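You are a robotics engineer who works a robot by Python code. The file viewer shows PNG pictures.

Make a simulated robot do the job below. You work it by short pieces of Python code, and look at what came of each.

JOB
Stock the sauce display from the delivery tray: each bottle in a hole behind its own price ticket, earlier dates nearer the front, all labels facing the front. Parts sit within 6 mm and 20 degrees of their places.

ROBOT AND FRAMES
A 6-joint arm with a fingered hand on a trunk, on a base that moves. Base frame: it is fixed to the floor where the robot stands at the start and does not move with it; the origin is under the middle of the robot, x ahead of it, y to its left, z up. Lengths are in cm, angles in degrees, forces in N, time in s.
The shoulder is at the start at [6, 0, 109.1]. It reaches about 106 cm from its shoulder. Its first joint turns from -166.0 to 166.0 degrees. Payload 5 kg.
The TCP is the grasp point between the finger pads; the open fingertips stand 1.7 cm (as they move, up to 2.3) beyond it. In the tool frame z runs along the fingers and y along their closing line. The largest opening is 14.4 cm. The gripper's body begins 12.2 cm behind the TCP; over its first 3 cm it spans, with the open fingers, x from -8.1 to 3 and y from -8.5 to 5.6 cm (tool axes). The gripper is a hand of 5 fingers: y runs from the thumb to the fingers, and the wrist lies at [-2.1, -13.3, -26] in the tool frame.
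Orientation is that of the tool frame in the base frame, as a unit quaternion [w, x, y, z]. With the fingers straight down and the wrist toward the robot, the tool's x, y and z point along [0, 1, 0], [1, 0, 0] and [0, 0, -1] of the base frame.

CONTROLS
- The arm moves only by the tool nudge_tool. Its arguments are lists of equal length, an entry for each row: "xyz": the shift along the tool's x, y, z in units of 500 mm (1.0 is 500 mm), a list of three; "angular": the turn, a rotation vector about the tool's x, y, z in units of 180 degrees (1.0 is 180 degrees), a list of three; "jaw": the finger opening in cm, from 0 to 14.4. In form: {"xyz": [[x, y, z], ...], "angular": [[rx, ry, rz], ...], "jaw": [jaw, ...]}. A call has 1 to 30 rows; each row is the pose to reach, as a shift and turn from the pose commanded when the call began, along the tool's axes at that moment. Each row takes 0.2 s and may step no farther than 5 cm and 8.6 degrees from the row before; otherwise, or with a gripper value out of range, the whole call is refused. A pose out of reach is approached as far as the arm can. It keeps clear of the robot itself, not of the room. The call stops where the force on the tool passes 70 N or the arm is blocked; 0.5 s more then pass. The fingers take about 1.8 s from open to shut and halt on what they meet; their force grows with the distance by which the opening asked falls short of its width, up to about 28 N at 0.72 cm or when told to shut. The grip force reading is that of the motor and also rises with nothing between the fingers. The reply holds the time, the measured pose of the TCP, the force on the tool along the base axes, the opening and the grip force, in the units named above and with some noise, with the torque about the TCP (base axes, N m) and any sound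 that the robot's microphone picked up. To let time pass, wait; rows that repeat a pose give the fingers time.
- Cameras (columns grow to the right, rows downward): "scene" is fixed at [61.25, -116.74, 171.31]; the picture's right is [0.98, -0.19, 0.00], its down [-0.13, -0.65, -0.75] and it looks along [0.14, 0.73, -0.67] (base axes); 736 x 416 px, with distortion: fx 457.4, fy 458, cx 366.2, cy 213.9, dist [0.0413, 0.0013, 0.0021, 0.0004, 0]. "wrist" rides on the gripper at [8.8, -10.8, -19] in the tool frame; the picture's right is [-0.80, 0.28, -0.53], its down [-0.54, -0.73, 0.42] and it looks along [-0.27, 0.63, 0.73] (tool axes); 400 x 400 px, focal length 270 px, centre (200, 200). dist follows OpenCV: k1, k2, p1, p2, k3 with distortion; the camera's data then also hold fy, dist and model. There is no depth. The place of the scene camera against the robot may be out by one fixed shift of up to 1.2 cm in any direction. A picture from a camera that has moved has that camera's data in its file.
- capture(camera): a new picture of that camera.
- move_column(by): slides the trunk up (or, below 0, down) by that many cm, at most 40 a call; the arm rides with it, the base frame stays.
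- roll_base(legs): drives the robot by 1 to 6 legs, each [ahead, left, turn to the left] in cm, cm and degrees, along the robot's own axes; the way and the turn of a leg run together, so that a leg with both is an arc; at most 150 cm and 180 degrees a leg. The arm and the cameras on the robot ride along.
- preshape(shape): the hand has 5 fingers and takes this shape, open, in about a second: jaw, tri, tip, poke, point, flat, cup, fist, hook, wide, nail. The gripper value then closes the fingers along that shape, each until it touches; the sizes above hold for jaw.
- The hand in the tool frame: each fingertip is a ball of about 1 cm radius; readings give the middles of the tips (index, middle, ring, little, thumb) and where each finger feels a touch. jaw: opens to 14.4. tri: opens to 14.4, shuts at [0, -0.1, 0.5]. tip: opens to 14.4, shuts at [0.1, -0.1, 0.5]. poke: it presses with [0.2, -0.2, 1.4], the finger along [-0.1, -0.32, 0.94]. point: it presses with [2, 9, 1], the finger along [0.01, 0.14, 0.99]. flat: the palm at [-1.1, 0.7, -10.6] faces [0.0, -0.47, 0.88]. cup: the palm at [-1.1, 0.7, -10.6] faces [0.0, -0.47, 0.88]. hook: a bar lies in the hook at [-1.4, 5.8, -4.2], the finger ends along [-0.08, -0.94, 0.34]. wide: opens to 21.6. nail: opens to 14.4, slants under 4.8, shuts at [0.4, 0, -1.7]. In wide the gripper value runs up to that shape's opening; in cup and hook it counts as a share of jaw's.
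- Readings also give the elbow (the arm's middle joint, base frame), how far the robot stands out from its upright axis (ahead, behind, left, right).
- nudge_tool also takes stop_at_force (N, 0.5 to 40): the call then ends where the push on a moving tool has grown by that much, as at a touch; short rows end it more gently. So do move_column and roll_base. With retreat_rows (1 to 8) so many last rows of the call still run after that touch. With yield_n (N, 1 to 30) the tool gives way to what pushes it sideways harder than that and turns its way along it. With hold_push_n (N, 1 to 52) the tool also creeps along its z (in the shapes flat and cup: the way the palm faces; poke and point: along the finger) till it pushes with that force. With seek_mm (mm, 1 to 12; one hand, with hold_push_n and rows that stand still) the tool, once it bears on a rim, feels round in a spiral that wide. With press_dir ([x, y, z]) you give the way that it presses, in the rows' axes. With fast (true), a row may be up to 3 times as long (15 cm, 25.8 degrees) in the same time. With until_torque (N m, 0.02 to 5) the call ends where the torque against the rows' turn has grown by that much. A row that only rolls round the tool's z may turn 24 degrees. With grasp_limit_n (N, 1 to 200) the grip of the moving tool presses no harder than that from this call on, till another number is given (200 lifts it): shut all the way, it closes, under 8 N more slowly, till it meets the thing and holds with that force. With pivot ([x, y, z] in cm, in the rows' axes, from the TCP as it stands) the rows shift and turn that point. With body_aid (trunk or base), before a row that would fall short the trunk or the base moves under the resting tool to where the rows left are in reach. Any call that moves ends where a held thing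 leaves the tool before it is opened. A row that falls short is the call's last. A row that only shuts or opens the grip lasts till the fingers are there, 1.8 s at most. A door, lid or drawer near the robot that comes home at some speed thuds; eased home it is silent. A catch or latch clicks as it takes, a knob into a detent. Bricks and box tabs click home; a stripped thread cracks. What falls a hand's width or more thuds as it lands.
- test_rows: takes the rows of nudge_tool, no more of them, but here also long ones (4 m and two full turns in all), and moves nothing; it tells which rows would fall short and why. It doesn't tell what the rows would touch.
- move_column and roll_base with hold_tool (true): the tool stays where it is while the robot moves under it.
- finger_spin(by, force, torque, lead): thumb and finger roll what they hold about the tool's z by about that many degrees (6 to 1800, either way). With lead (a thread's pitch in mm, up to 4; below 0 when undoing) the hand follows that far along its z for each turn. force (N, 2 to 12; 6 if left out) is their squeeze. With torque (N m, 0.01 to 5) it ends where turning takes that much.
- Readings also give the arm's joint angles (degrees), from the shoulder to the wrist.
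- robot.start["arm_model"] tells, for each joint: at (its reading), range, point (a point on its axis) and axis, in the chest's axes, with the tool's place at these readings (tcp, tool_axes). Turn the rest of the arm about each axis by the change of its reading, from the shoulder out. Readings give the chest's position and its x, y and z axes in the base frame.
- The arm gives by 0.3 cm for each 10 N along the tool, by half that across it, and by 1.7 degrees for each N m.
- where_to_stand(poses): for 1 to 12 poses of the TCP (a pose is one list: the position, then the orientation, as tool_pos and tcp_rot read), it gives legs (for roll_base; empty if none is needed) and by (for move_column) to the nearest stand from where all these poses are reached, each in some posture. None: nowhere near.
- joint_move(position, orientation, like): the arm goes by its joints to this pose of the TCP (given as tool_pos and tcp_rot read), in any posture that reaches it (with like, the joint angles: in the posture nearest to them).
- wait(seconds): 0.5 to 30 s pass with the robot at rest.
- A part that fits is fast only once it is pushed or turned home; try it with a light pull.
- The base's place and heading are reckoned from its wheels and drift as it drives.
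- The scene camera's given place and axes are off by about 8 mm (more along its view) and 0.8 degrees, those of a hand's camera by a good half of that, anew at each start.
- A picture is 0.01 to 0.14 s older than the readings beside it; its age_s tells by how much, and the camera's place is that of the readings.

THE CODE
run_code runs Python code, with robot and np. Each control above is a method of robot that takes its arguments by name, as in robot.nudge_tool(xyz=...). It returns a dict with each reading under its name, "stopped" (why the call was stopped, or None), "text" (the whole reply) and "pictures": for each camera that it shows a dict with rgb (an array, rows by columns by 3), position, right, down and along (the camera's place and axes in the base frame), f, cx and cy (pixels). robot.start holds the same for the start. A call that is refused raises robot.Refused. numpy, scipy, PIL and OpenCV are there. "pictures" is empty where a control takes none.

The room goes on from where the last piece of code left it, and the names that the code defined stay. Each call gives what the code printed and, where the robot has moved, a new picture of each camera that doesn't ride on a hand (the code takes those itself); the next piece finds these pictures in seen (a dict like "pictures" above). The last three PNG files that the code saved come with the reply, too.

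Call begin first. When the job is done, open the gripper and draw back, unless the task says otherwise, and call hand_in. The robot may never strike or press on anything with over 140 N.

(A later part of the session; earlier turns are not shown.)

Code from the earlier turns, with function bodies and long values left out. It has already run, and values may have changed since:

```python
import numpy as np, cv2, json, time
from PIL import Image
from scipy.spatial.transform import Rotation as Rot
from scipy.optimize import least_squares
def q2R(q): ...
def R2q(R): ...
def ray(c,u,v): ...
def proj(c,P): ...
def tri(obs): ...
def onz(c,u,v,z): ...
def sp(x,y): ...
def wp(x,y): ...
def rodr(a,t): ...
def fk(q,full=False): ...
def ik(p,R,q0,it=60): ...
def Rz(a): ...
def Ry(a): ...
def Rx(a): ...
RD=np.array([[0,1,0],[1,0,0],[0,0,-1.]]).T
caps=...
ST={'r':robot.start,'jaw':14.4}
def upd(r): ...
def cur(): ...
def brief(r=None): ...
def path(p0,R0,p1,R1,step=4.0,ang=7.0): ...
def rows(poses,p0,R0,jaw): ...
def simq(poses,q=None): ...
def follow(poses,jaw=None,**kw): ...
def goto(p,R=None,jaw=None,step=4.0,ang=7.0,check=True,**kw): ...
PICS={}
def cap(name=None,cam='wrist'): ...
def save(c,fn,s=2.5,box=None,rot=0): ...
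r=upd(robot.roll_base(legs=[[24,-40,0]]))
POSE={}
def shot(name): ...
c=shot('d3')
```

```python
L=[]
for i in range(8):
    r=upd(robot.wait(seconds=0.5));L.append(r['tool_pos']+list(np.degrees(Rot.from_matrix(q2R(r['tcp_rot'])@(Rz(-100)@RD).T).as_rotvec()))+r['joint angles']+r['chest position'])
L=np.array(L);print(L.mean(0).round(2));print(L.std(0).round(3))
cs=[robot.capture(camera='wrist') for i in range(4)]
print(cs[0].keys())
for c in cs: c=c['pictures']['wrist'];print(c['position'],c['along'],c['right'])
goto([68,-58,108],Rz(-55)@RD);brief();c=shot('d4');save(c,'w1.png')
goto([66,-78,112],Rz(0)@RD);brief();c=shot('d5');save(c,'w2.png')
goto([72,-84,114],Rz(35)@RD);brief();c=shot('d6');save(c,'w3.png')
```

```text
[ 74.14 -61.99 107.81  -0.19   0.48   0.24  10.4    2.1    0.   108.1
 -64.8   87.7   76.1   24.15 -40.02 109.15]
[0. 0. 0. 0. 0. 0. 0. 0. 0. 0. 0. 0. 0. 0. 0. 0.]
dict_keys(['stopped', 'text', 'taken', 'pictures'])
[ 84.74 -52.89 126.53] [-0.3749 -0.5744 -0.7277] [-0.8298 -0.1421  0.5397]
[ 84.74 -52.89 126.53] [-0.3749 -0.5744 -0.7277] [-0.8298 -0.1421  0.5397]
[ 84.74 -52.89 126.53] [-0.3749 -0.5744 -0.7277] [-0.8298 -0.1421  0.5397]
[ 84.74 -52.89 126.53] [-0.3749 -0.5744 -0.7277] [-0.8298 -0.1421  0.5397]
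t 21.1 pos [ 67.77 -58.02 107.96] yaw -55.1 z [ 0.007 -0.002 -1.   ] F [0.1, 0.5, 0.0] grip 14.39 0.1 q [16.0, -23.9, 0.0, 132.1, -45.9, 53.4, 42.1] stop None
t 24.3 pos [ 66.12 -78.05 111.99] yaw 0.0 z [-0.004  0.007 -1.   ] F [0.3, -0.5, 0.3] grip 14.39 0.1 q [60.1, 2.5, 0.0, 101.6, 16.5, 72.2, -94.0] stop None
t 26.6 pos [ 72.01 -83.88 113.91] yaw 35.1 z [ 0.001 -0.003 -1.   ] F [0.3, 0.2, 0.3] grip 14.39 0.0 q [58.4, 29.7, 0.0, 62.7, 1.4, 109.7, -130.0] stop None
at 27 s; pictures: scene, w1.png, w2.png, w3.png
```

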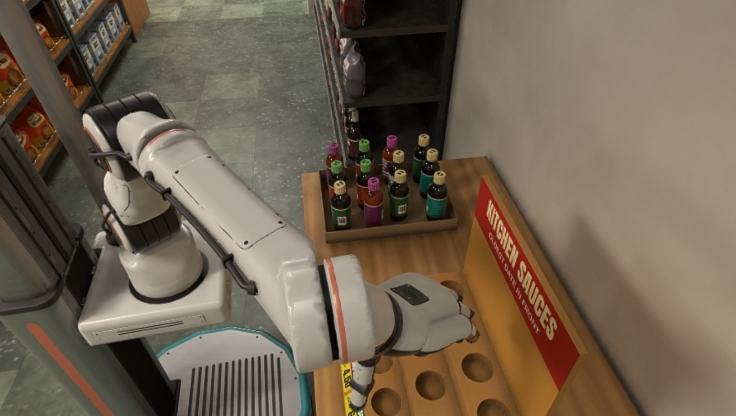

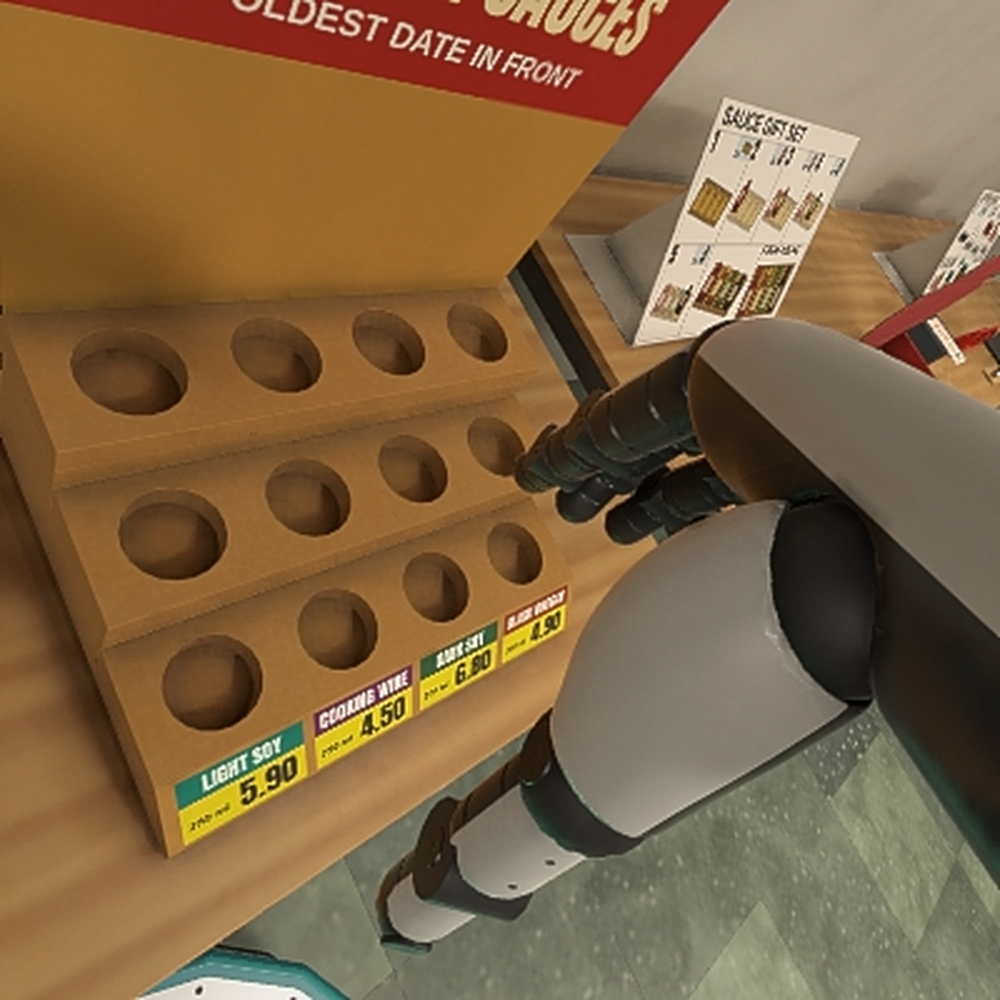

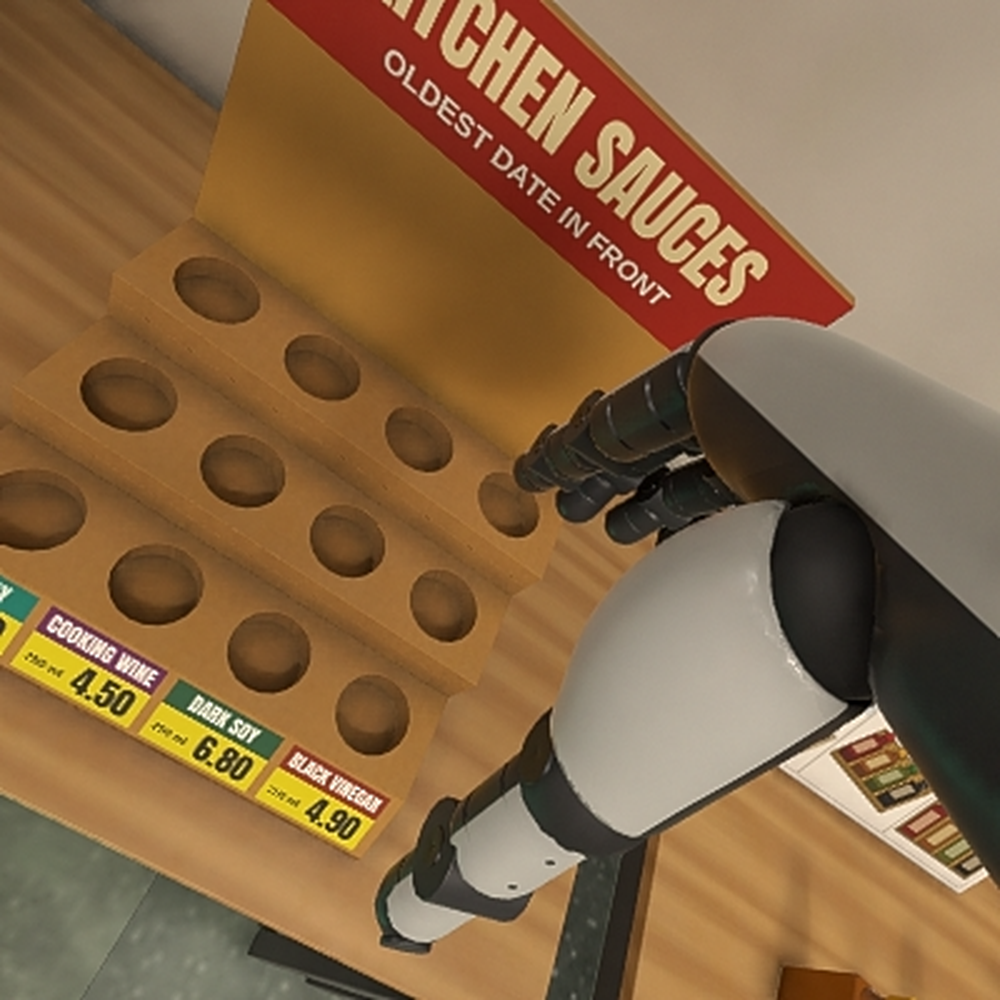

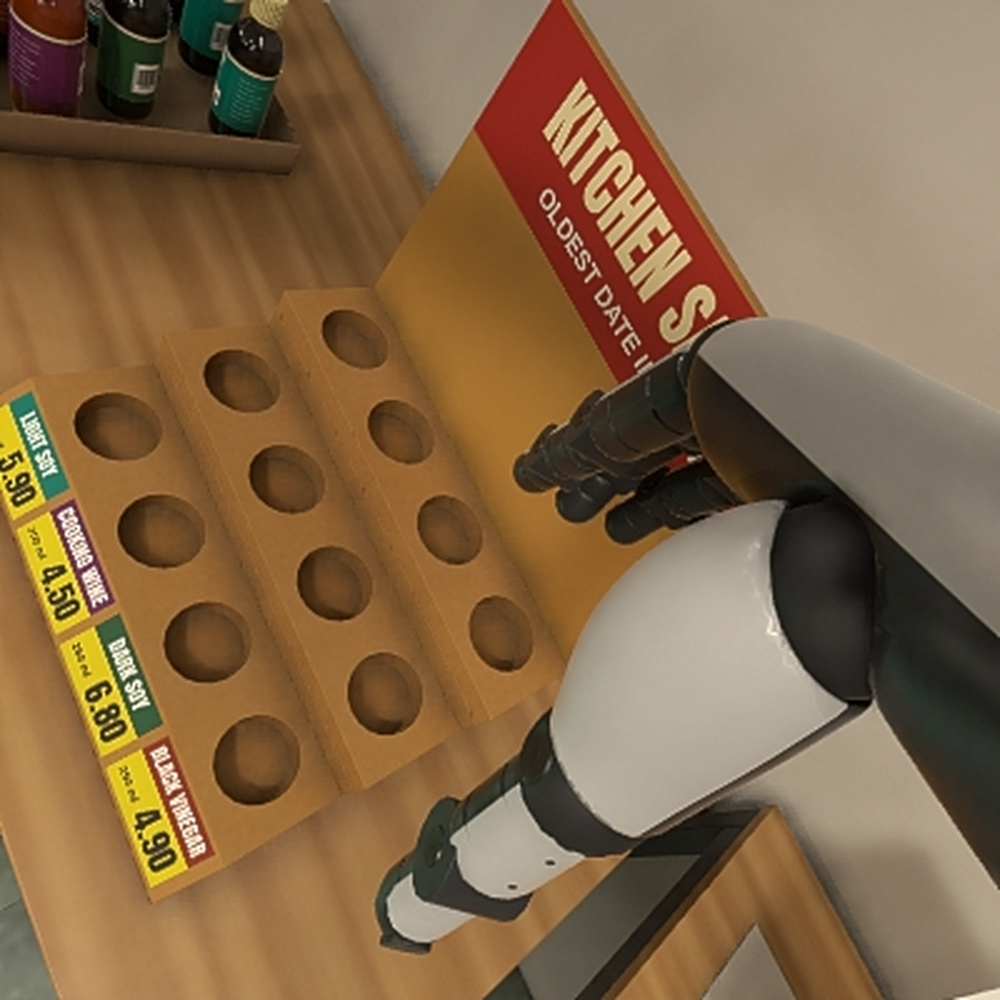

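```python
from scipy.ndimage import map_coordinates, gaussian_filter
def corr(c,x):
    if 'dist' in c: return c
    M=np.array([c['right'],c['down'],c['along']]).T
    u,_,v=np.linalg.svd(M);M=u@v
    d=dict(c);d['position']=np.array(c['position'])+M@x[:3]
    M2=M@Rot.from_rotvec(np.radians(x[3:6])).as_matrix()
    d['right'],d['down'],d['along']=M2.T
    d['cx']=c['cx']-0.5;d['cy']=c['cy']-0.5
    if len(x)>6:d['f']=c['f']*(1+x[6]/100)
    return d
def hole(g,i,j):
    R=Rz(g[3]);return np.array(g[:3])+R@np.array([i*g[4],-j*g[5],i*g[6]])
man={'d0':[[(245,680),(326,617),(392,565),(448,522)],[(191,582),(281,525),(355,479),(417,442)],[(130,471),(232,424),(315,385),(382,355)]],
'd1':[[None,None,(194,685),(306,601)],[None,None,(114,550),(245,479)],[None,None,None,(175,336)]],
'd2':[[None,None,(120,618),(271,626)],[None,None,(147,461),(293,484)],[None,None,(174,308),(316,347)]],
'd3':[[(247,852),(302,702),(347,583),(382,489)],[(102,800),(187,633),(251,507),(302,408)],[None,None,(125,404),(198,303)]],
'd4':[[(212,682),(337,629),(435,587),(514,553)],[(173,533),(307,497),(412,468),None],[(129,371),(276,355),(388,342),(476,333)]],
'd5':[[None,(155,584),(268,652),(372,714)],[(128,394),(242,470),(347,541),(443,605)],[(216,290),(322,366),(419,439),None]],
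'd6':[[(118,426),(161,531),(206,642),(256,759)],[(241,380),(286,479),(334,582),(384,692)],[(354,338),(400,431),(449,529),(500,632)]]}
TH=np.linspace(0,2*np.pi,40,endpoint=False);CIR=np.stack([np.cos(TH),np.sin(TH),0*TH],1)
def res(x):
    o=[]
    for n,m in man.items():
        c=corr(PICS[n],x[8:])
        for i in range(3):
            for j in range(4):
                if m[i][j]:
                    uv=proj(c,hole(x,i,j)+CIR*x[7]);o+=list((uv.max(0)+uv.min(0))/2-(np.array(m[i][j])/2.5-.5))
    return np.r_[o,x[8:11]/0.5*.3,x[11:14]/0.5*.3,x[14]*1,(x[7]-2.9)*10]
x=least_squares(res,[74.5,-55.5,81,-2.5,9,9.3,4.4,2.9,0,0,0,0,0,0,0]).x
print(x.round(2),np.std(res(x)))
for it in range(3):
    E=[]
    for n,m in man.items():
        c=corr(PICS[n],x[8:]);G=gaussian_filter(PICS[n]['rgb'].astype(float).mean(2),0.6)
        for i in range(3):
            for j in range(4):
                if m[i][j]:
                    uv=proj(c,hole(x,i,j)+CIR*x[7]);t=np.roll(uv,-1,0)-np.roll(uv,1,0);nn=np.stack([t[:,1],-t[:,0]],1);nn/=np.linalg.norm(nn,axis=1)[:,None]
                    if ((uv-uv.mean(0))*nn).sum()<0:nn=-nn
                    s=np.arange(-2.5,2.51,.1)
                    for k in range(40):
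                        pr=map_coordinates(G,[uv[k,1]+s*nn[k,1],uv[k,0]+s*nn[k,0]],order=3,prefilter=False);gr=np.gradient(pr,.1);a=gr.argmax()
                        if 1<a<len(s)-2 and gr[a]>4:E.append((n,i,j,k,uv[k]+s[a]*nn[k],nn[k]))
    def res2(x):
        o=[];cc={n:corr(PICS[n],x[8:]) for n in man};U={}
        for n,i,j,k,p,nn in E:
            if (n,i,j) not in U:U[n,i,j]=proj(cc[n],hole(x,i,j)+CIR*x[7])
            o.append((U[n,i,j][k]-p)@nn)
        return np.r_[o,x[8:11]*2,x[11:14]*2,x[14]*3]
    x=least_squares(res2,x,loss='soft_l1',f_scale=.4).x
    print(len(E),x.round(2),np.std(res2(x)))
GRID=x[:8].copy();CX=x[8:].copy()
for i in range(3):print([hole(GRID,i,j).round(2).tolist() for j in range(4)])
```

```text
[ 74.03 -56.42  80.49  -3.54   8.85   9.24   4.52   2.9   -0.58  -0.2
  -0.47  -0.76   0.3    0.33  -0.13] 0.3091823392817542
2627 [ 74.05 -56.44  81.5   -3.49   8.83   9.23   4.51   3.02  -0.16  -0.59
  -1.04  -0.65   0.34   0.32  -0.31] 0.3497427875555375
2624 [ 74.05 -56.44  81.44  -3.5    8.83   9.23   4.51   3.02  -0.2   -0.56
  -0.98  -0.65   0.34   0.32  -0.31] 0.3270599689067174
2624 [ 74.05 -56.44  81.44  -3.49   8.83   9.23   4.51   3.02  -0.2   -0.56
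  -0.99  -0.65   0.34   0.32  -0.31] 0.32930071666214406
[[74.05, -56.44, 81.44], [73.49, -65.66, 81.44], [72.93, -74.87, 81.44], [72.37, -84.09, 81.44]]
[[82.87, -56.98, 85.95], [82.31, -66.2, 85.95], [81.74, -75.41, 85.95], [81.18, -84.62, 85.95]]
[[91.68, -57.52, 90.47], [91.12, -66.73, 90.47], [90.56, -75.95, 90.47], [90.0, -85.16, 90.47]]
at 27 s; pictures: none, as the robot has not moved
```

```python
ST['cmd']=cur()
def follow(poses,jaw=None,**kw):
    if jaw is not None: ST['jaw']=jaw
    i=0
    while i<len(poses):
        p0,R0=ST['cmd'];ch=[]
        for p,R in poses[i:i+30]:
            if np.linalg.norm(Rot.from_matrix(R0.T@R).as_rotvec())>np.radians(170):break
            ch.append((p,R))
        r=upd(robot.nudge_tool(**rows(ch,p0,R0,ST['jaw']),**kw));i+=len(ch)
        pm,Rm=cur();pc,Rc=ch[-1]
        if r['stopped'] or np.linalg.norm(pm-pc)>1.0 or any(k in kw for k in('hold_push_n','yield_n')):
            ST['cmd']=(pm,Rm);print('STOPPED/OFF',r['stopped'],(pm-pc).round(2));return r
        g=ST.get('gain',0.25) if np.linalg.norm(r['wrist_force'])<6 else 0
        ST['cmd']=(pc+g*(pm-pc),Rot.from_rotvec(g*Rot.from_matrix(Rm@Rc.T).as_rotvec()).as_matrix()@Rc)
    return r
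def goto(p,R=None,jaw=None,step=4.0,ang=7.0,check=True,**kw):
    p0,R0=ST['cmd'];R=R0 if R is None else R
    ps=path(p0,R0,np.array(p,float),R,step,ang)
    if check:
        qs,mx=simq(ps)
        if qs is None or mx>40: raise Exception(f'path bad {mx}')
    return follow(ps,jaw,**kw)
goto([72,-60,114],Rz(-60)@RD);brief()
goto([72,-15,108],Rz(-70)@RD);brief();c=shot('t0');save(c,'w1.png')
goto([70,-10,100],Rz(-80)@RD);brief();c=shot('t1');save(c,'w2.png')
goto([88,-12,100],Rz(-45)@RD);brief();c=shot('t2');save(c,'w3.png')
```

```text
t 30.5 pos [ 71.83 -59.87 113.94] yaw -59.9 z [ 0.01  -0.008 -1.   ] F [-0.7, -0.1, 0.0] grip 14.39 0.0 q [15.3, -17.1, 0.0, 118.4, -48.7, 63.5, 40.3] stop None
t 34.2 pos [ 72.03 -14.9  107.83] yaw -69.9 z [-0.002  0.002 -1.   ] F [0.5, -0.3, -0.9] grip 14.39 0.1 q [-46.4, 11.4, 0.0, 96.7, -68.0, 109.7, 86.0] stop None
t 35.7 pos [69.95 -9.92 99.75] yaw -79.8 z [ 0.005 -0.012 -1.   ] F [0.6, -0.1, -0.3] grip 14.4 0.2 q [-50.9, 22.1, 0.0, 94.1, -63.2, 109.8, 101.6] stop None
t 37.6 pos [ 87.93 -11.89  99.87] yaw -45.0 z [-0.007  0.001 -1.   ] F [0.1, 0.0, 0.8] grip 14.4 0.0 q [-37.6, 27.4, 0.0, 85.8, -62.6, 79.4, 75.8] stop None
at 38 s; pictures: scene, w1.png, w2.png, w3.png
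```

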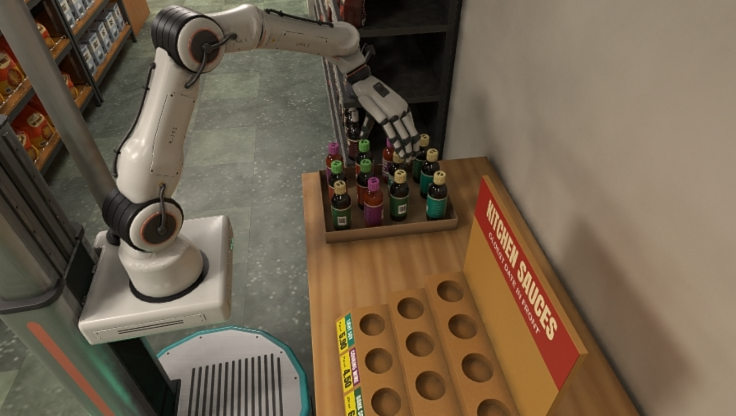

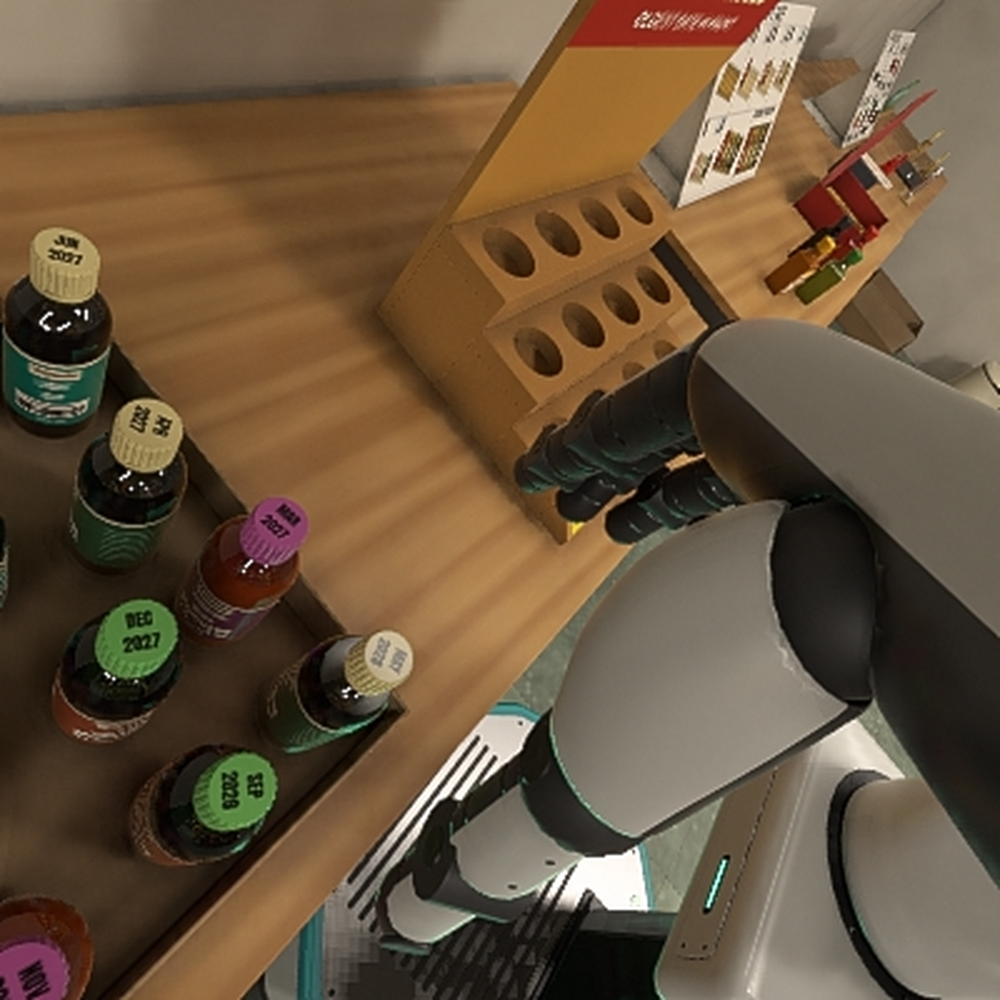

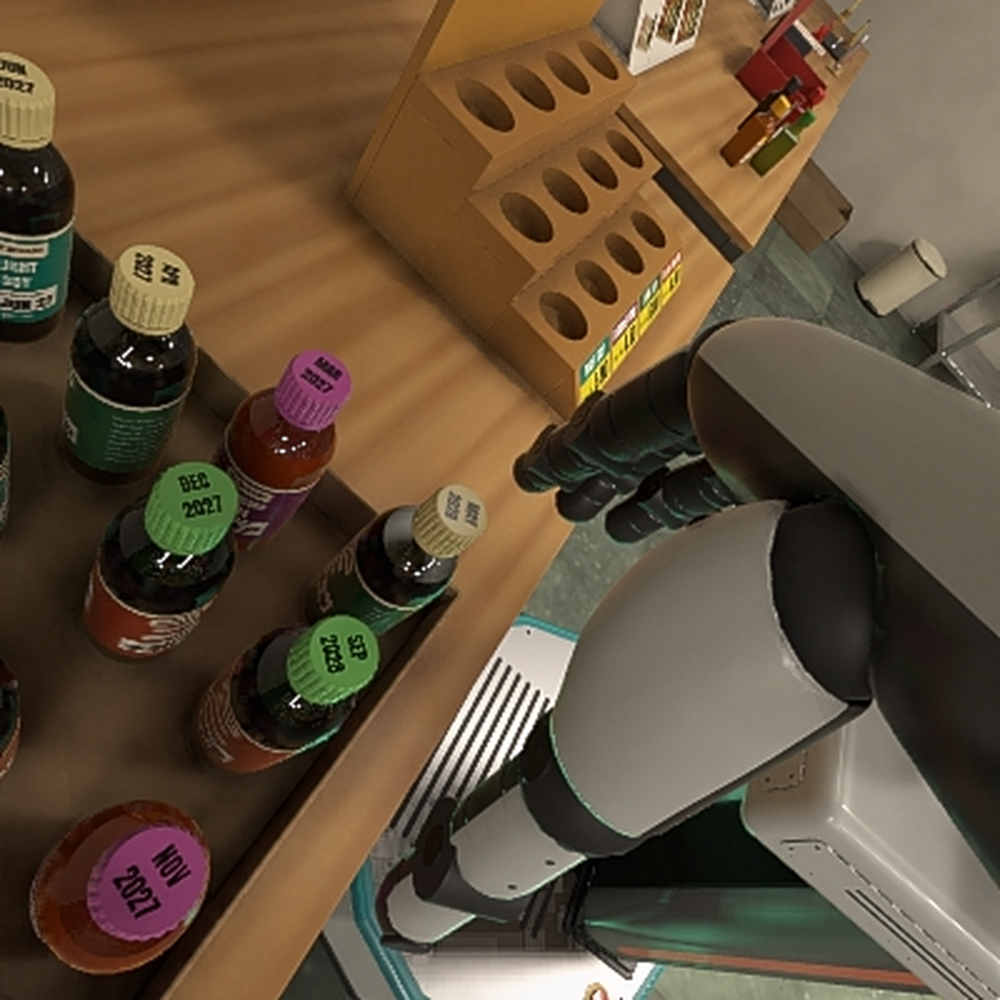

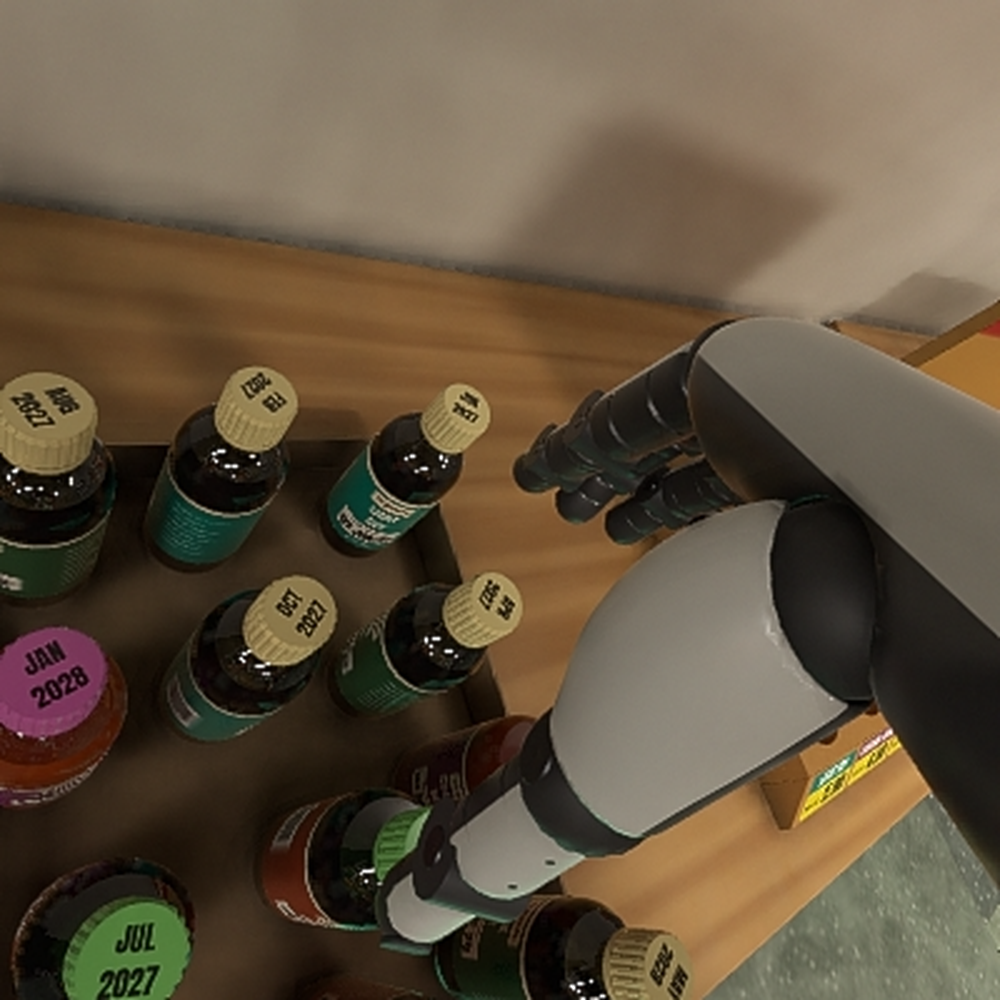

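```python
NM='ABCDEFGHIJKL'
BP={n:np.array([*onz(*sp(*a),94)[:2]+[0,-0.8],94.]) for n,a in zip(NM,caps)}
for n in 'DCBAEFGHLKJI':
    R=Rz(-35)@RD
    p=BP[n]-R@np.array([4.5,-3.5,0]);p[2]=99.5
    goto(p,R);shot('c'+n)
brief()
def rect(c,P,half=2.4,N=240,ang=0):
    s=np.linspace(half,-half,N);a,b=np.meshgrid(s,s,indexing='ij')
    X=np.stack([a.ravel(),b.ravel(),0*a.ravel()],1)@Rz(ang).T+P
    uv=proj(c,X).reshape(N,N,2).astype(np.float32)
    return cv2.remap(c['rgb'],uv[...,0],uv[...,1],cv2.INTER_CUBIC)
def mosaic(ims,nc,labels=None):
    ims=[i.copy() for i in ims]
    if labels:
        for i,l in zip(ims,labels):cv2.putText(i,str(l),(4,20),0,.6,(255,255,0),2)
    while len(ims)%nc:ims.append(ims[0]*0)
    return np.vstack([np.hstack(ims[i:i+nc]) for i in range(0,len(ims),nc)])
Image.fromarray(mosaic([rect(corr(PICS['c'+n],CX),BP[n],3.2,300) for n in NM],4,NM)).save('m.png')
```

```text
t 57.2 pos [ 73.3  -24.61  99.6 ] yaw -35.1 z [-0.001  0.002 -1.   ] F [-0.4, 0.2, 0.8] grip 14.4 0.0 q [-34.7, -4.7, 0.0, 127.6, -61.8, 61.3, 80.2] stop None
at 57 s; pictures: scene, m.png
```

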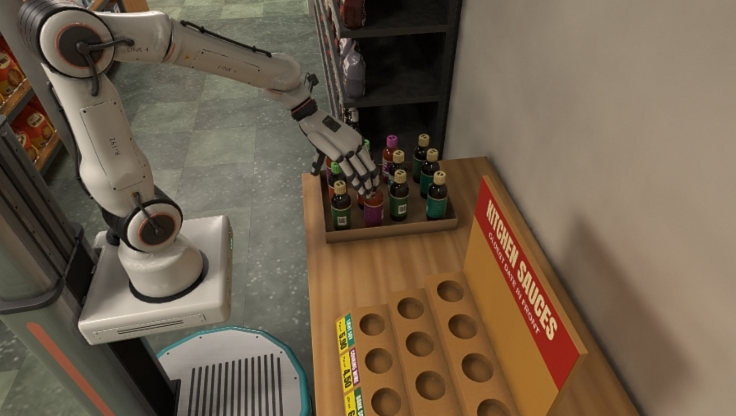

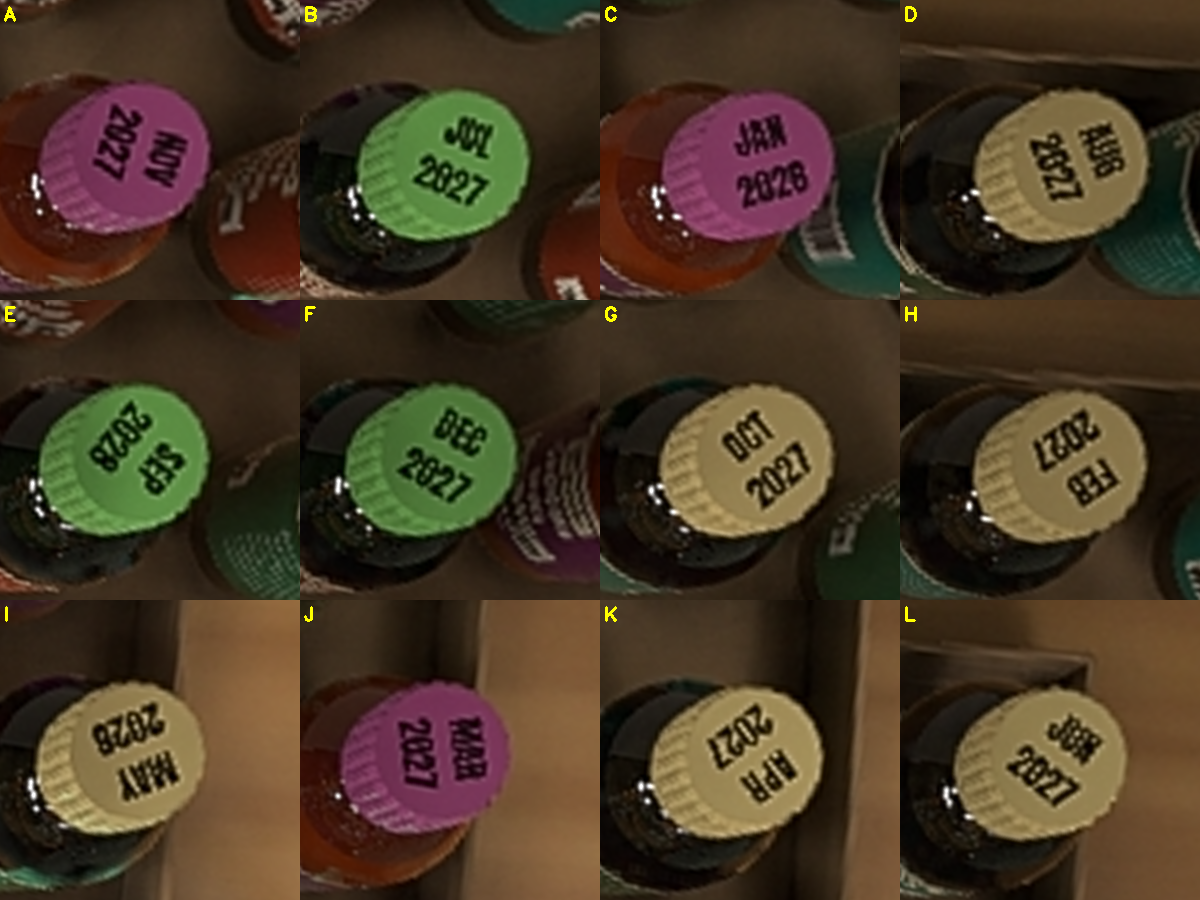

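```python
goto([64,-20,104],Ry(-25)@Rz(-25)@RD);brief();c=shot('v1');save(c,'w1.png')
goto([66,-28,104],Ry(-20)@Rz(10)@RD);brief();c=shot('v2');save(c,'w2.png')
goto([80,-30,102],Rz(50)@RD);brief();c=shot('v3');save(c,'w3.png')
```

```text
Traceback (most recent call last):
  File "code11", line 2, in <module>
    goto([64,-20,104],Ry(-25)@Rz(-25)@RD);brief();c=shot('v1');save(c,'w1.png')
    ~~~~^^^^^^^^^^^^^^^^^^^^^^^^^^^^^^^^^
  File "code9", line 23, in goto
    if qs is None or mx>40: raise Exception(f'path bad {mx}')
                            ^^^^^^^^^^^^^^^^^^^^^^^^^^^^^^^^^
Exception: path bad 999
at 57 s; pictures: none, as the robot has not moved
```

```python
def feas(p,R,start=None):
    p0,R0=start or ST['cmd'];qs,mx=simq(path(p0,R0,np.array(p,float),R))
    return None if qs is None else (qs[-1].round(0).tolist(),round(mx))
for p,R in [([64,-20,104],Ry(-25)@Rz(-25)@RD),([70,-20,104],Ry(-15)@Rz(-25)@RD),([70,-28,104],Ry(-15)@Rz(10)@RD),([80,-30,102],Rz(50)@RD),([80,-20,104],Ry(20)@Rz(-25)@RD),([80,-20,104],Rx(20)@Rz(-25)@RD),([80,-20,104],Rx(-20)@Rz(-25)@RD),([80,-30,104],Rx(25)@Rz(40)@RD)]:
    print(p,feas(p,R))
    p0,R0=ST['cmd'];print(robot.test_rows(**rows([(np.array(p),R)],p0,R0,14.4))['text'])
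```

```text
[64, -20, 104] None
would fall short: row 1 (row 1: joint 3 at its end (1 is at the shoulder); short by 0.5 cm and 1.0 degrees; the last pose is in reach with the trunk moved by -5.0 cm; with body_aid the robot looks for a place from which the rows are in reach)
fingertips at the last pose, as now bent (base frame): [[71.3, -22.6, 106.8], [70.4, -24.8, 106.3], [69.3, -27.0, 106.4], [67.1, -28.8, 108.4], [57.3, -16.4, 100.5]]
[70, -20, 104] ([-49.0, -15.0, 0.0, 137.0, -80.0, 64.0, 96.0], 6)
every row is in reach
fingertips at the last pose, as now bent (base frame): [[77.7, -22.6, 105.5], [76.7, -24.8, 105.1], [75.7, -27.0, 105.5], [73.8, -28.8, 107.8], [62.8, -16.4, 101.7]]
[70, -28, 104] None
would fall short: row 1 (row 1: joint 3 at its end (1 is at the shoulder); short by 1.2 cm and 9.0 degrees; the last pose is in reach with the trunk moved by -45.0 cm; with body_aid the robot looks for a place from which the rows are in reach)
fingertips at the last pose, as now bent (base frame): [[77.8, -25.6, 105.5], [78.2, -28.1, 105.5], [78.5, -30.3, 106.2], [77.9, -32.6, 108.9], [62.2, -29.3, 101.6]]
[80, -30, 102] ([2.0, 2.0, 0.0, 117.0, 29.0, 52.0, -92.0], 22)
every row is in reach
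fingertips at the last pose, as now bent (base frame): [[84.6, -23.1, 101.4], [86.5, -24.7, 101.3], [88.3, -26.1, 101.9], [89.8, -27.7, 104.6], [74.6, -36.3, 101.6]]
[80, -20, 104] ([-27.0, 14.0, 0.0, 95.0, -44.0, 79.0, 35.0], 12)
every row is in reach
fingertips at the last pose, as now bent (base frame): [[87.1, -22.6, 100.8], [86.1, -24.9, 101.1], [85.5, -27.0, 101.9], [85.3, -28.9, 104.9], [72.8, -16.4, 106.3]]
[80, -20, 104] ([-22.0, -4.0, 0.0, 121.0, -28.0, 38.0, 56.0], 11)
every row is in reach
fingertips at the last pose, as now bent (base frame): [[87.8, -22.3, 102.6], [86.7, -24.4, 101.7], [85.8, -26.6, 101.5], [84.6, -29.2, 103.4], [72.5, -16.5, 104.9]]
[80, -20, 104] ([-42.0, 12.0, 0.0, 106.0, -76.0, 80.0, 61.0], 5)
every row is in reach
fingertips at the last pose, as now bent (base frame): [[87.8, -22.6, 104.4], [86.7, -24.8, 105.0], [85.9, -26.6, 106.3], [84.7, -27.4, 109.5], [72.5, -16.7, 102.5]]
[80, -30, 104] ([14.0, 4.0, 0.0, 121.0, 52.0, 66.0, -108.0], 39)
every row is in reach
fingertips at the last pose, as now bent (base frame): [[85.7, -24.3, 106.0], [87.3, -26.0, 105.1], [88.8, -27.8, 104.9], [90.0, -30.7, 106.6], [73.6, -34.6, 101.4]]
at 57 s; pictures: scene
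```

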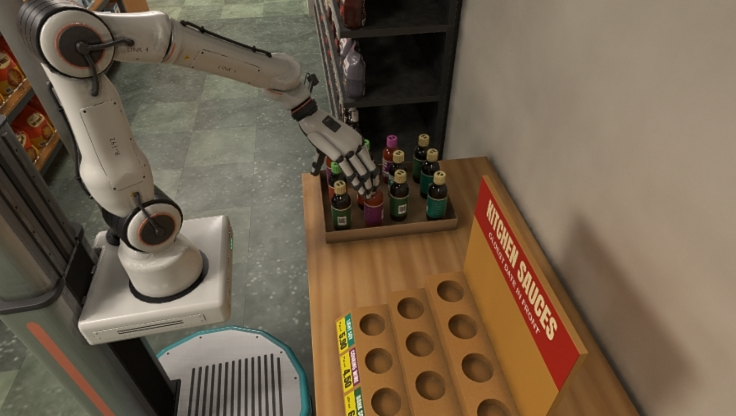

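```python
goto([70,-20,104],Ry(-15)@Rz(-25)@RD);brief();c=shot('v1');save(c,'w1.png')
goto([82,-12,104],Rx(-25)@Rz(-25)@RD);brief();c=shot('v2')
goto([84,-12,104],Ry(20)@Rz(-25)@RD);brief();c=shot('v3')
goto([84,-14,103],Rz(30)@RD);brief();c=shot('v4');save(c,'w2.png')
goto([88,-24,104],Rx(15)@Rz(50)@RD);brief();c=shot('v5');save(c,'w3.png')
```

```text
t 58.2 pos [ 69.96 -20.03 103.93] yaw -25.7 z [ 0.258 -0.003 -0.966] F [0.3, -0.1, -0.6] grip 14.4 0.0 q [-49.3, -15.2, 0.0, 137.2, -79.5, 64.0, 95.9] stop None
t 60.2 pos [ 82.14 -12.1  103.95] yaw -23.0 z [-0.005 -0.418 -0.909] F [-0.5, -0.8, 0.3] grip 14.4 0.0 q [-47.4, 24.9, 0.0, 89.3, -81.0, 93.0, 54.6] stop None
t 62.2 pos [ 83.95 -11.99 103.96] yaw -26.7 z [-0.348  0.001 -0.938] F [-0.5, 0.0, -0.2] grip 14.4 0.2 q [-32.3, 25.9, 0.0, 78.3, -46.1, 86.9, 34.8] stop None
t 64.9 pos [ 83.95 -13.91 103.08] yaw 30.4 z [ 0.003 -0.006 -1.   ] F [-0.6, -0.8, 0.2] grip 14.4 0.1 q [-22.4, 6.9, 0.0, 109.3, 2.2, 31.6, -24.0] stop None
t 66.6 pos [ 87.88 -23.93 104.  ] yaw 48.9 z [ 0.002  0.267 -0.964] F [0.2, 0.1, 0.1] grip 14.4 0.1 q [2.1, 14.8, 0.0, 103.8, 43.7, 59.8, -100.3] stop None
at 67 s; pictures: scene, w1.png, w2.png, w3.png
```

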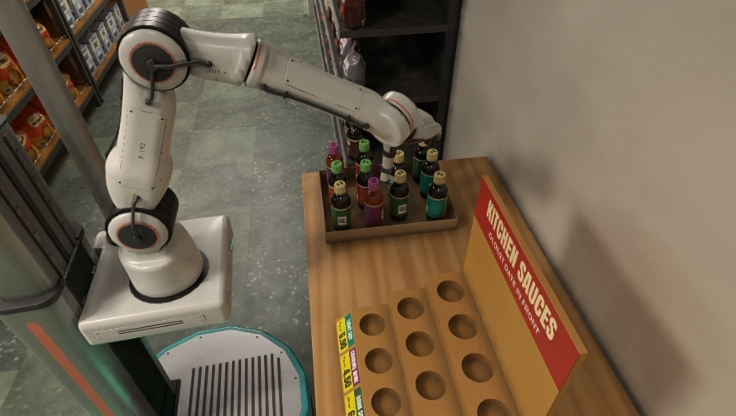

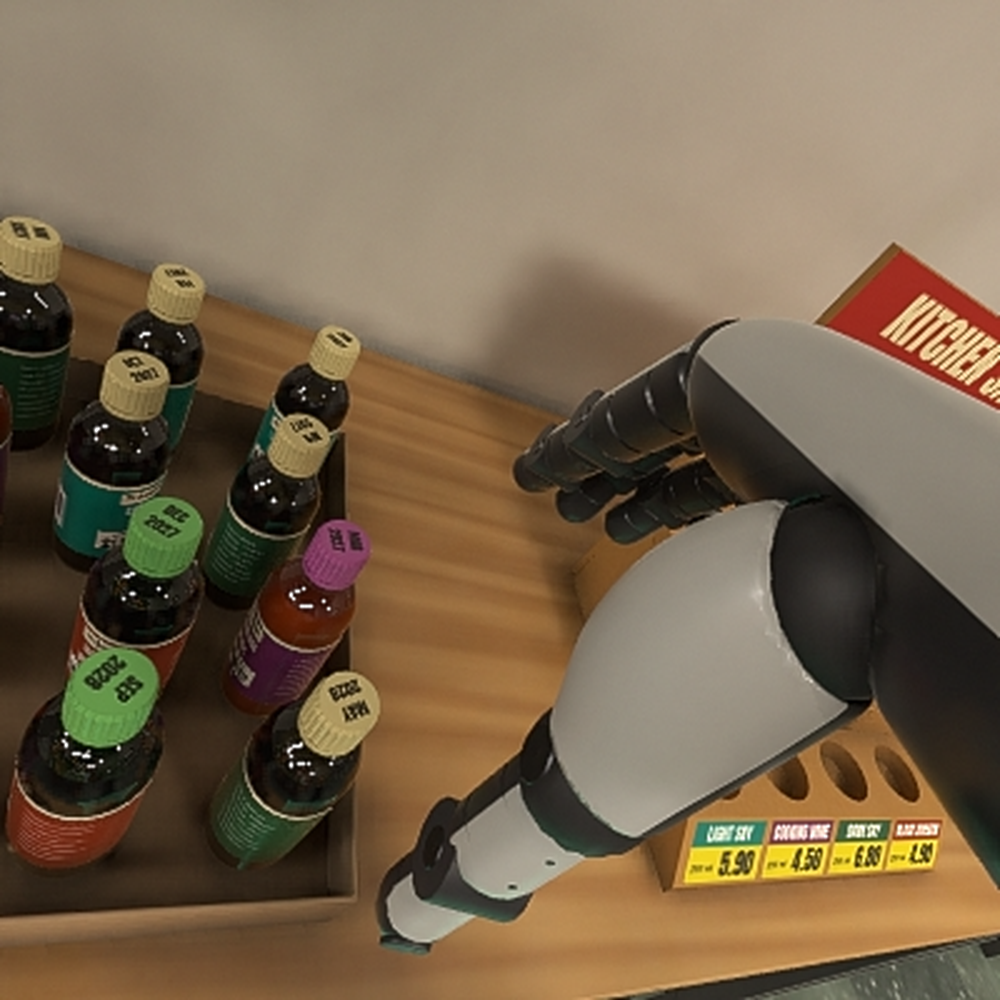

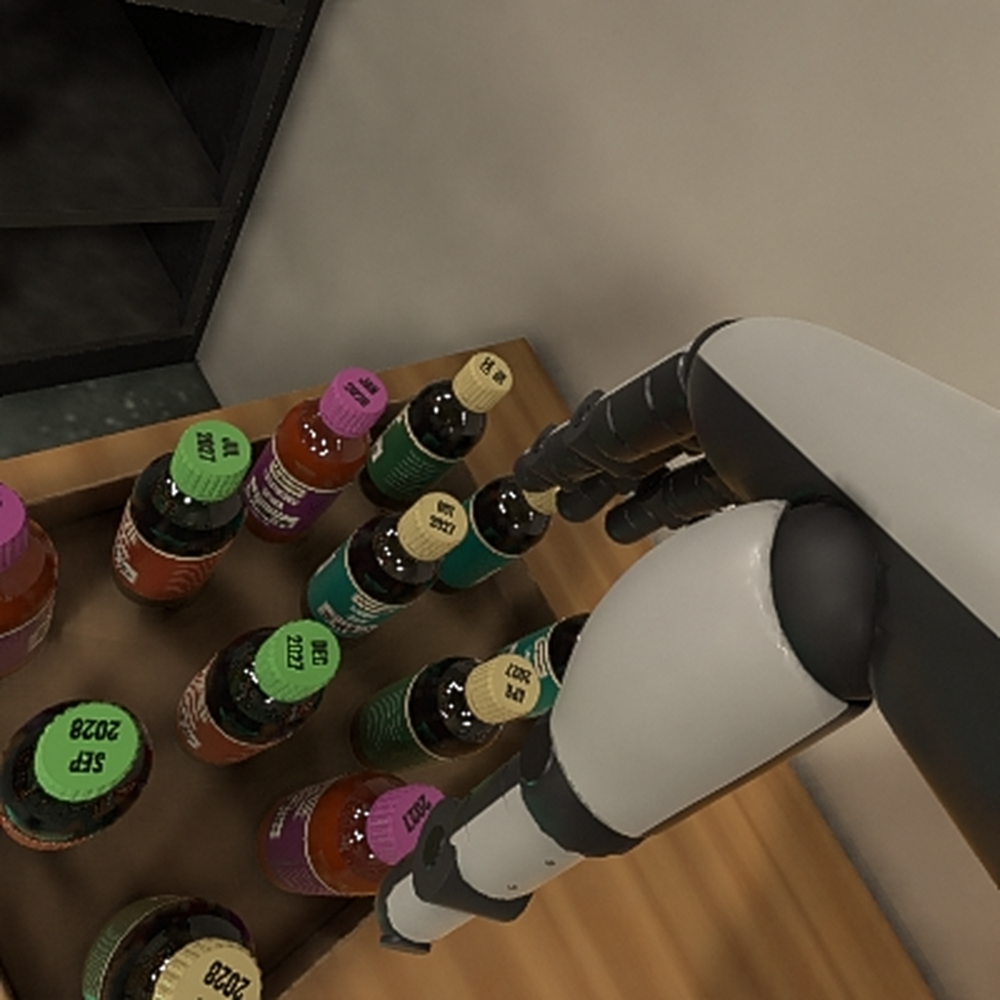

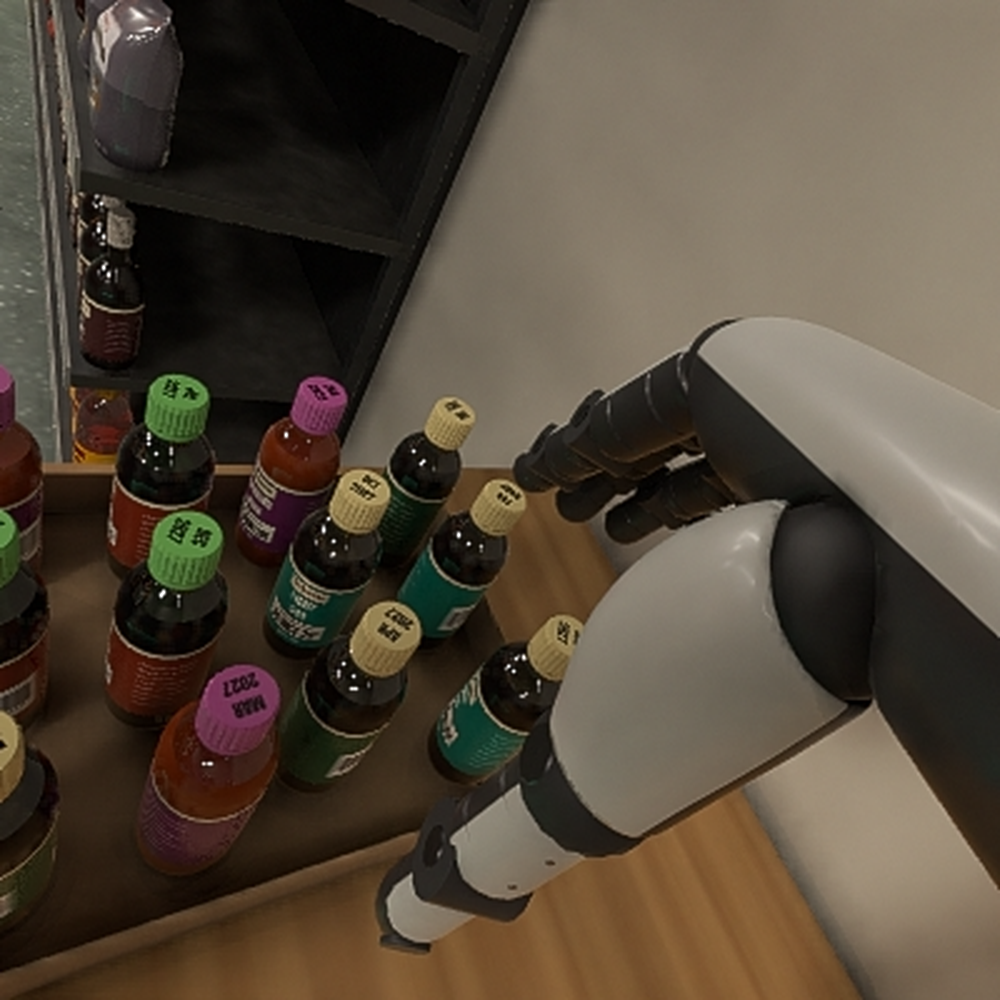

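```python
HM=np.zeros((400,400),np.uint8)
cv2.fillPoly(HM,[(np.array([(505,470),(545,415),(600,380),(690,335),(740,308),(850,325),(1000,395),(1000,895),(870,720),(640,865),(590,865),(530,930),(430,965),(370,945),(370,880),(440,790),(545,710),(565,620),(620,555),(600,535),(545,515)])/2.5).astype(np.int32)],1)
def vis(c,P,r=1.7,mask=True):
    if (P-c['position'])@c['along']<5:return False
    uv=proj(c,P+CIR*r)
    if uv.min()<1 or uv.max()>398:return False
    return not(mask and HM[uv[:,1].astype(int),uv[:,0].astype(int)].any())
TV=['t0','t1','t2','v1','v2','v3','v4','v5']+['c'+n for n in NM]
def gray(im): return im.astype(np.float32).mean(2)
# recentre on the text blob in the reference view
for n in NM:
    im=gray(rect(corr(PICS['c'+n],CX),BP[n],2.4,240));yy,xx=np.mgrid[:240,:240]
    cy,cx=128,143
    m=((yy-cy)**2+(xx-cx)**2<62**2);wgt=np.clip(0.6*np.median(im[m])-im,0,None)*m
    cy,cx=(wgt*yy).sum()/wgt.sum(),(wgt*xx).sum()/wgt.sum()
    BP[n]=BP[n]+np.array([(119.5-cy)*4.8/239,(119.5-cx)*4.8/239,0])
REF={n:proj(corr(PICS['c'+n],CX),BP[n])[0] for n in NM}
for it in range(2):
    OB=[]
    for n in NM:
        c0=corr(PICS['c'+n],CX);Pr=onz(c0,*REF[n],BP[n][2])
        T=cv2.GaussianBlur(gray(rect(c0,Pr,1.1,56)),(0,0),1.5)
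        for v in TV:
            c=corr(PICS[v],CX)
            if not vis(c,BP[n]):continue
            d=BP[n]-c['position']
            if -d[2]/np.linalg.norm(d)<0.6:continue
            I=cv2.GaussianBlur(gray(rect(c,Pr,2.1,106)),(0,0),1.5)
            M=cv2.matchTemplate(I,T,cv2.TM_CCOEFF_NORMED);a,b=np.unravel_index(M.argmax(),M.shape)
            if M.max()>0.75:OB.append((n,v,proj(c,Pr+np.array([(25-a)*.04,(25-b)*.04,0]))[0]))
    def res3(y):
        x=y[:15];o=[];cc={v:corr(PICS[v],x[8:]) for v in TV}
        for n,v,uv in OB:
            k=NM.index(n);o+=list(proj(cc[v],[y[16+2*k],y[17+2*k],y[15]])[0]-uv)
        return np.r_[np.array(o)*2,res2(x)*0.4]
    y=least_squares(res3,np.r_[GRID,CX,94,np.array([BP[n][:2] for n in NM]).ravel()],loss='soft_l1',f_scale=.6).x
    GRID=y[:8].copy();CX=y[8:15].copy()
    for k,n in enumerate(NM):BP[n]=np.array([y[16+2*k],y[17+2*k],y[15]])
    print(len(OB),y[:16].round(2),np.std(res3(y)[:2*len(OB)])/2,np.std(res2(y[:15])))
ims=[];STK={}
for n in NM:
    acc=0;ws=0
    for m,v,uv in OB:
        if m!=n:continue
        c=corr(PICS[v],CX);P=onz(c,*uv,BP[n][2]);a=proj(c,P+CIR);wt=cv2.contourArea(a.astype(np.float32))**2
        acc=acc+wt*rect(c,P,2.0,300).astype(float);ws+=wt
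    im=acc/ws;STK[n]=im;ims.append(np.clip(im+0.8*(im-cv2.GaussianBlur(im,(0,0),6)),0,255).astype(np.uint8))
    print(n,BP[n].round(2),sum(m==n for m,_,_ in OB))
Image.fromarray(mosaic(ims,4,NM)).save('m.png')
```

```text
94 [ 74.   -56.46  80.8   -3.33   8.83   9.23   4.5    3.02  -0.52  -0.22
  -0.5   -0.52   0.29   0.17  -0.26  93.15] 0.5599697356807719 0.3393872848791134
94 [ 74.   -56.46  80.81  -3.33   8.83   9.23   4.5    3.02  -0.52  -0.22
  -0.48  -0.51   0.3    0.17  -0.33  93.16] 0.548333373824633 0.3393602484445196
A [73.73 -0.42 93.16] 2
B [ 8.324e+01 -2.000e-02  9.316e+01] 5
C [92.19  0.38 93.16] 6
D [102.09  -1.05  93.16] 8
E [ 73.21 -10.07  93.16] 5
F [ 81.74 -10.83  93.16] 11
G [92.12 -7.97 93.16] 12
H [102.33  -9.38  93.16] 9
I [ 72.75 -18.83  93.16] 5
J [ 82.24 -19.43  93.16] 10
K [ 90.33 -17.73  93.16] 13
L [100.96 -20.27  93.16] 8
at 67 s; pictures: m.png
```

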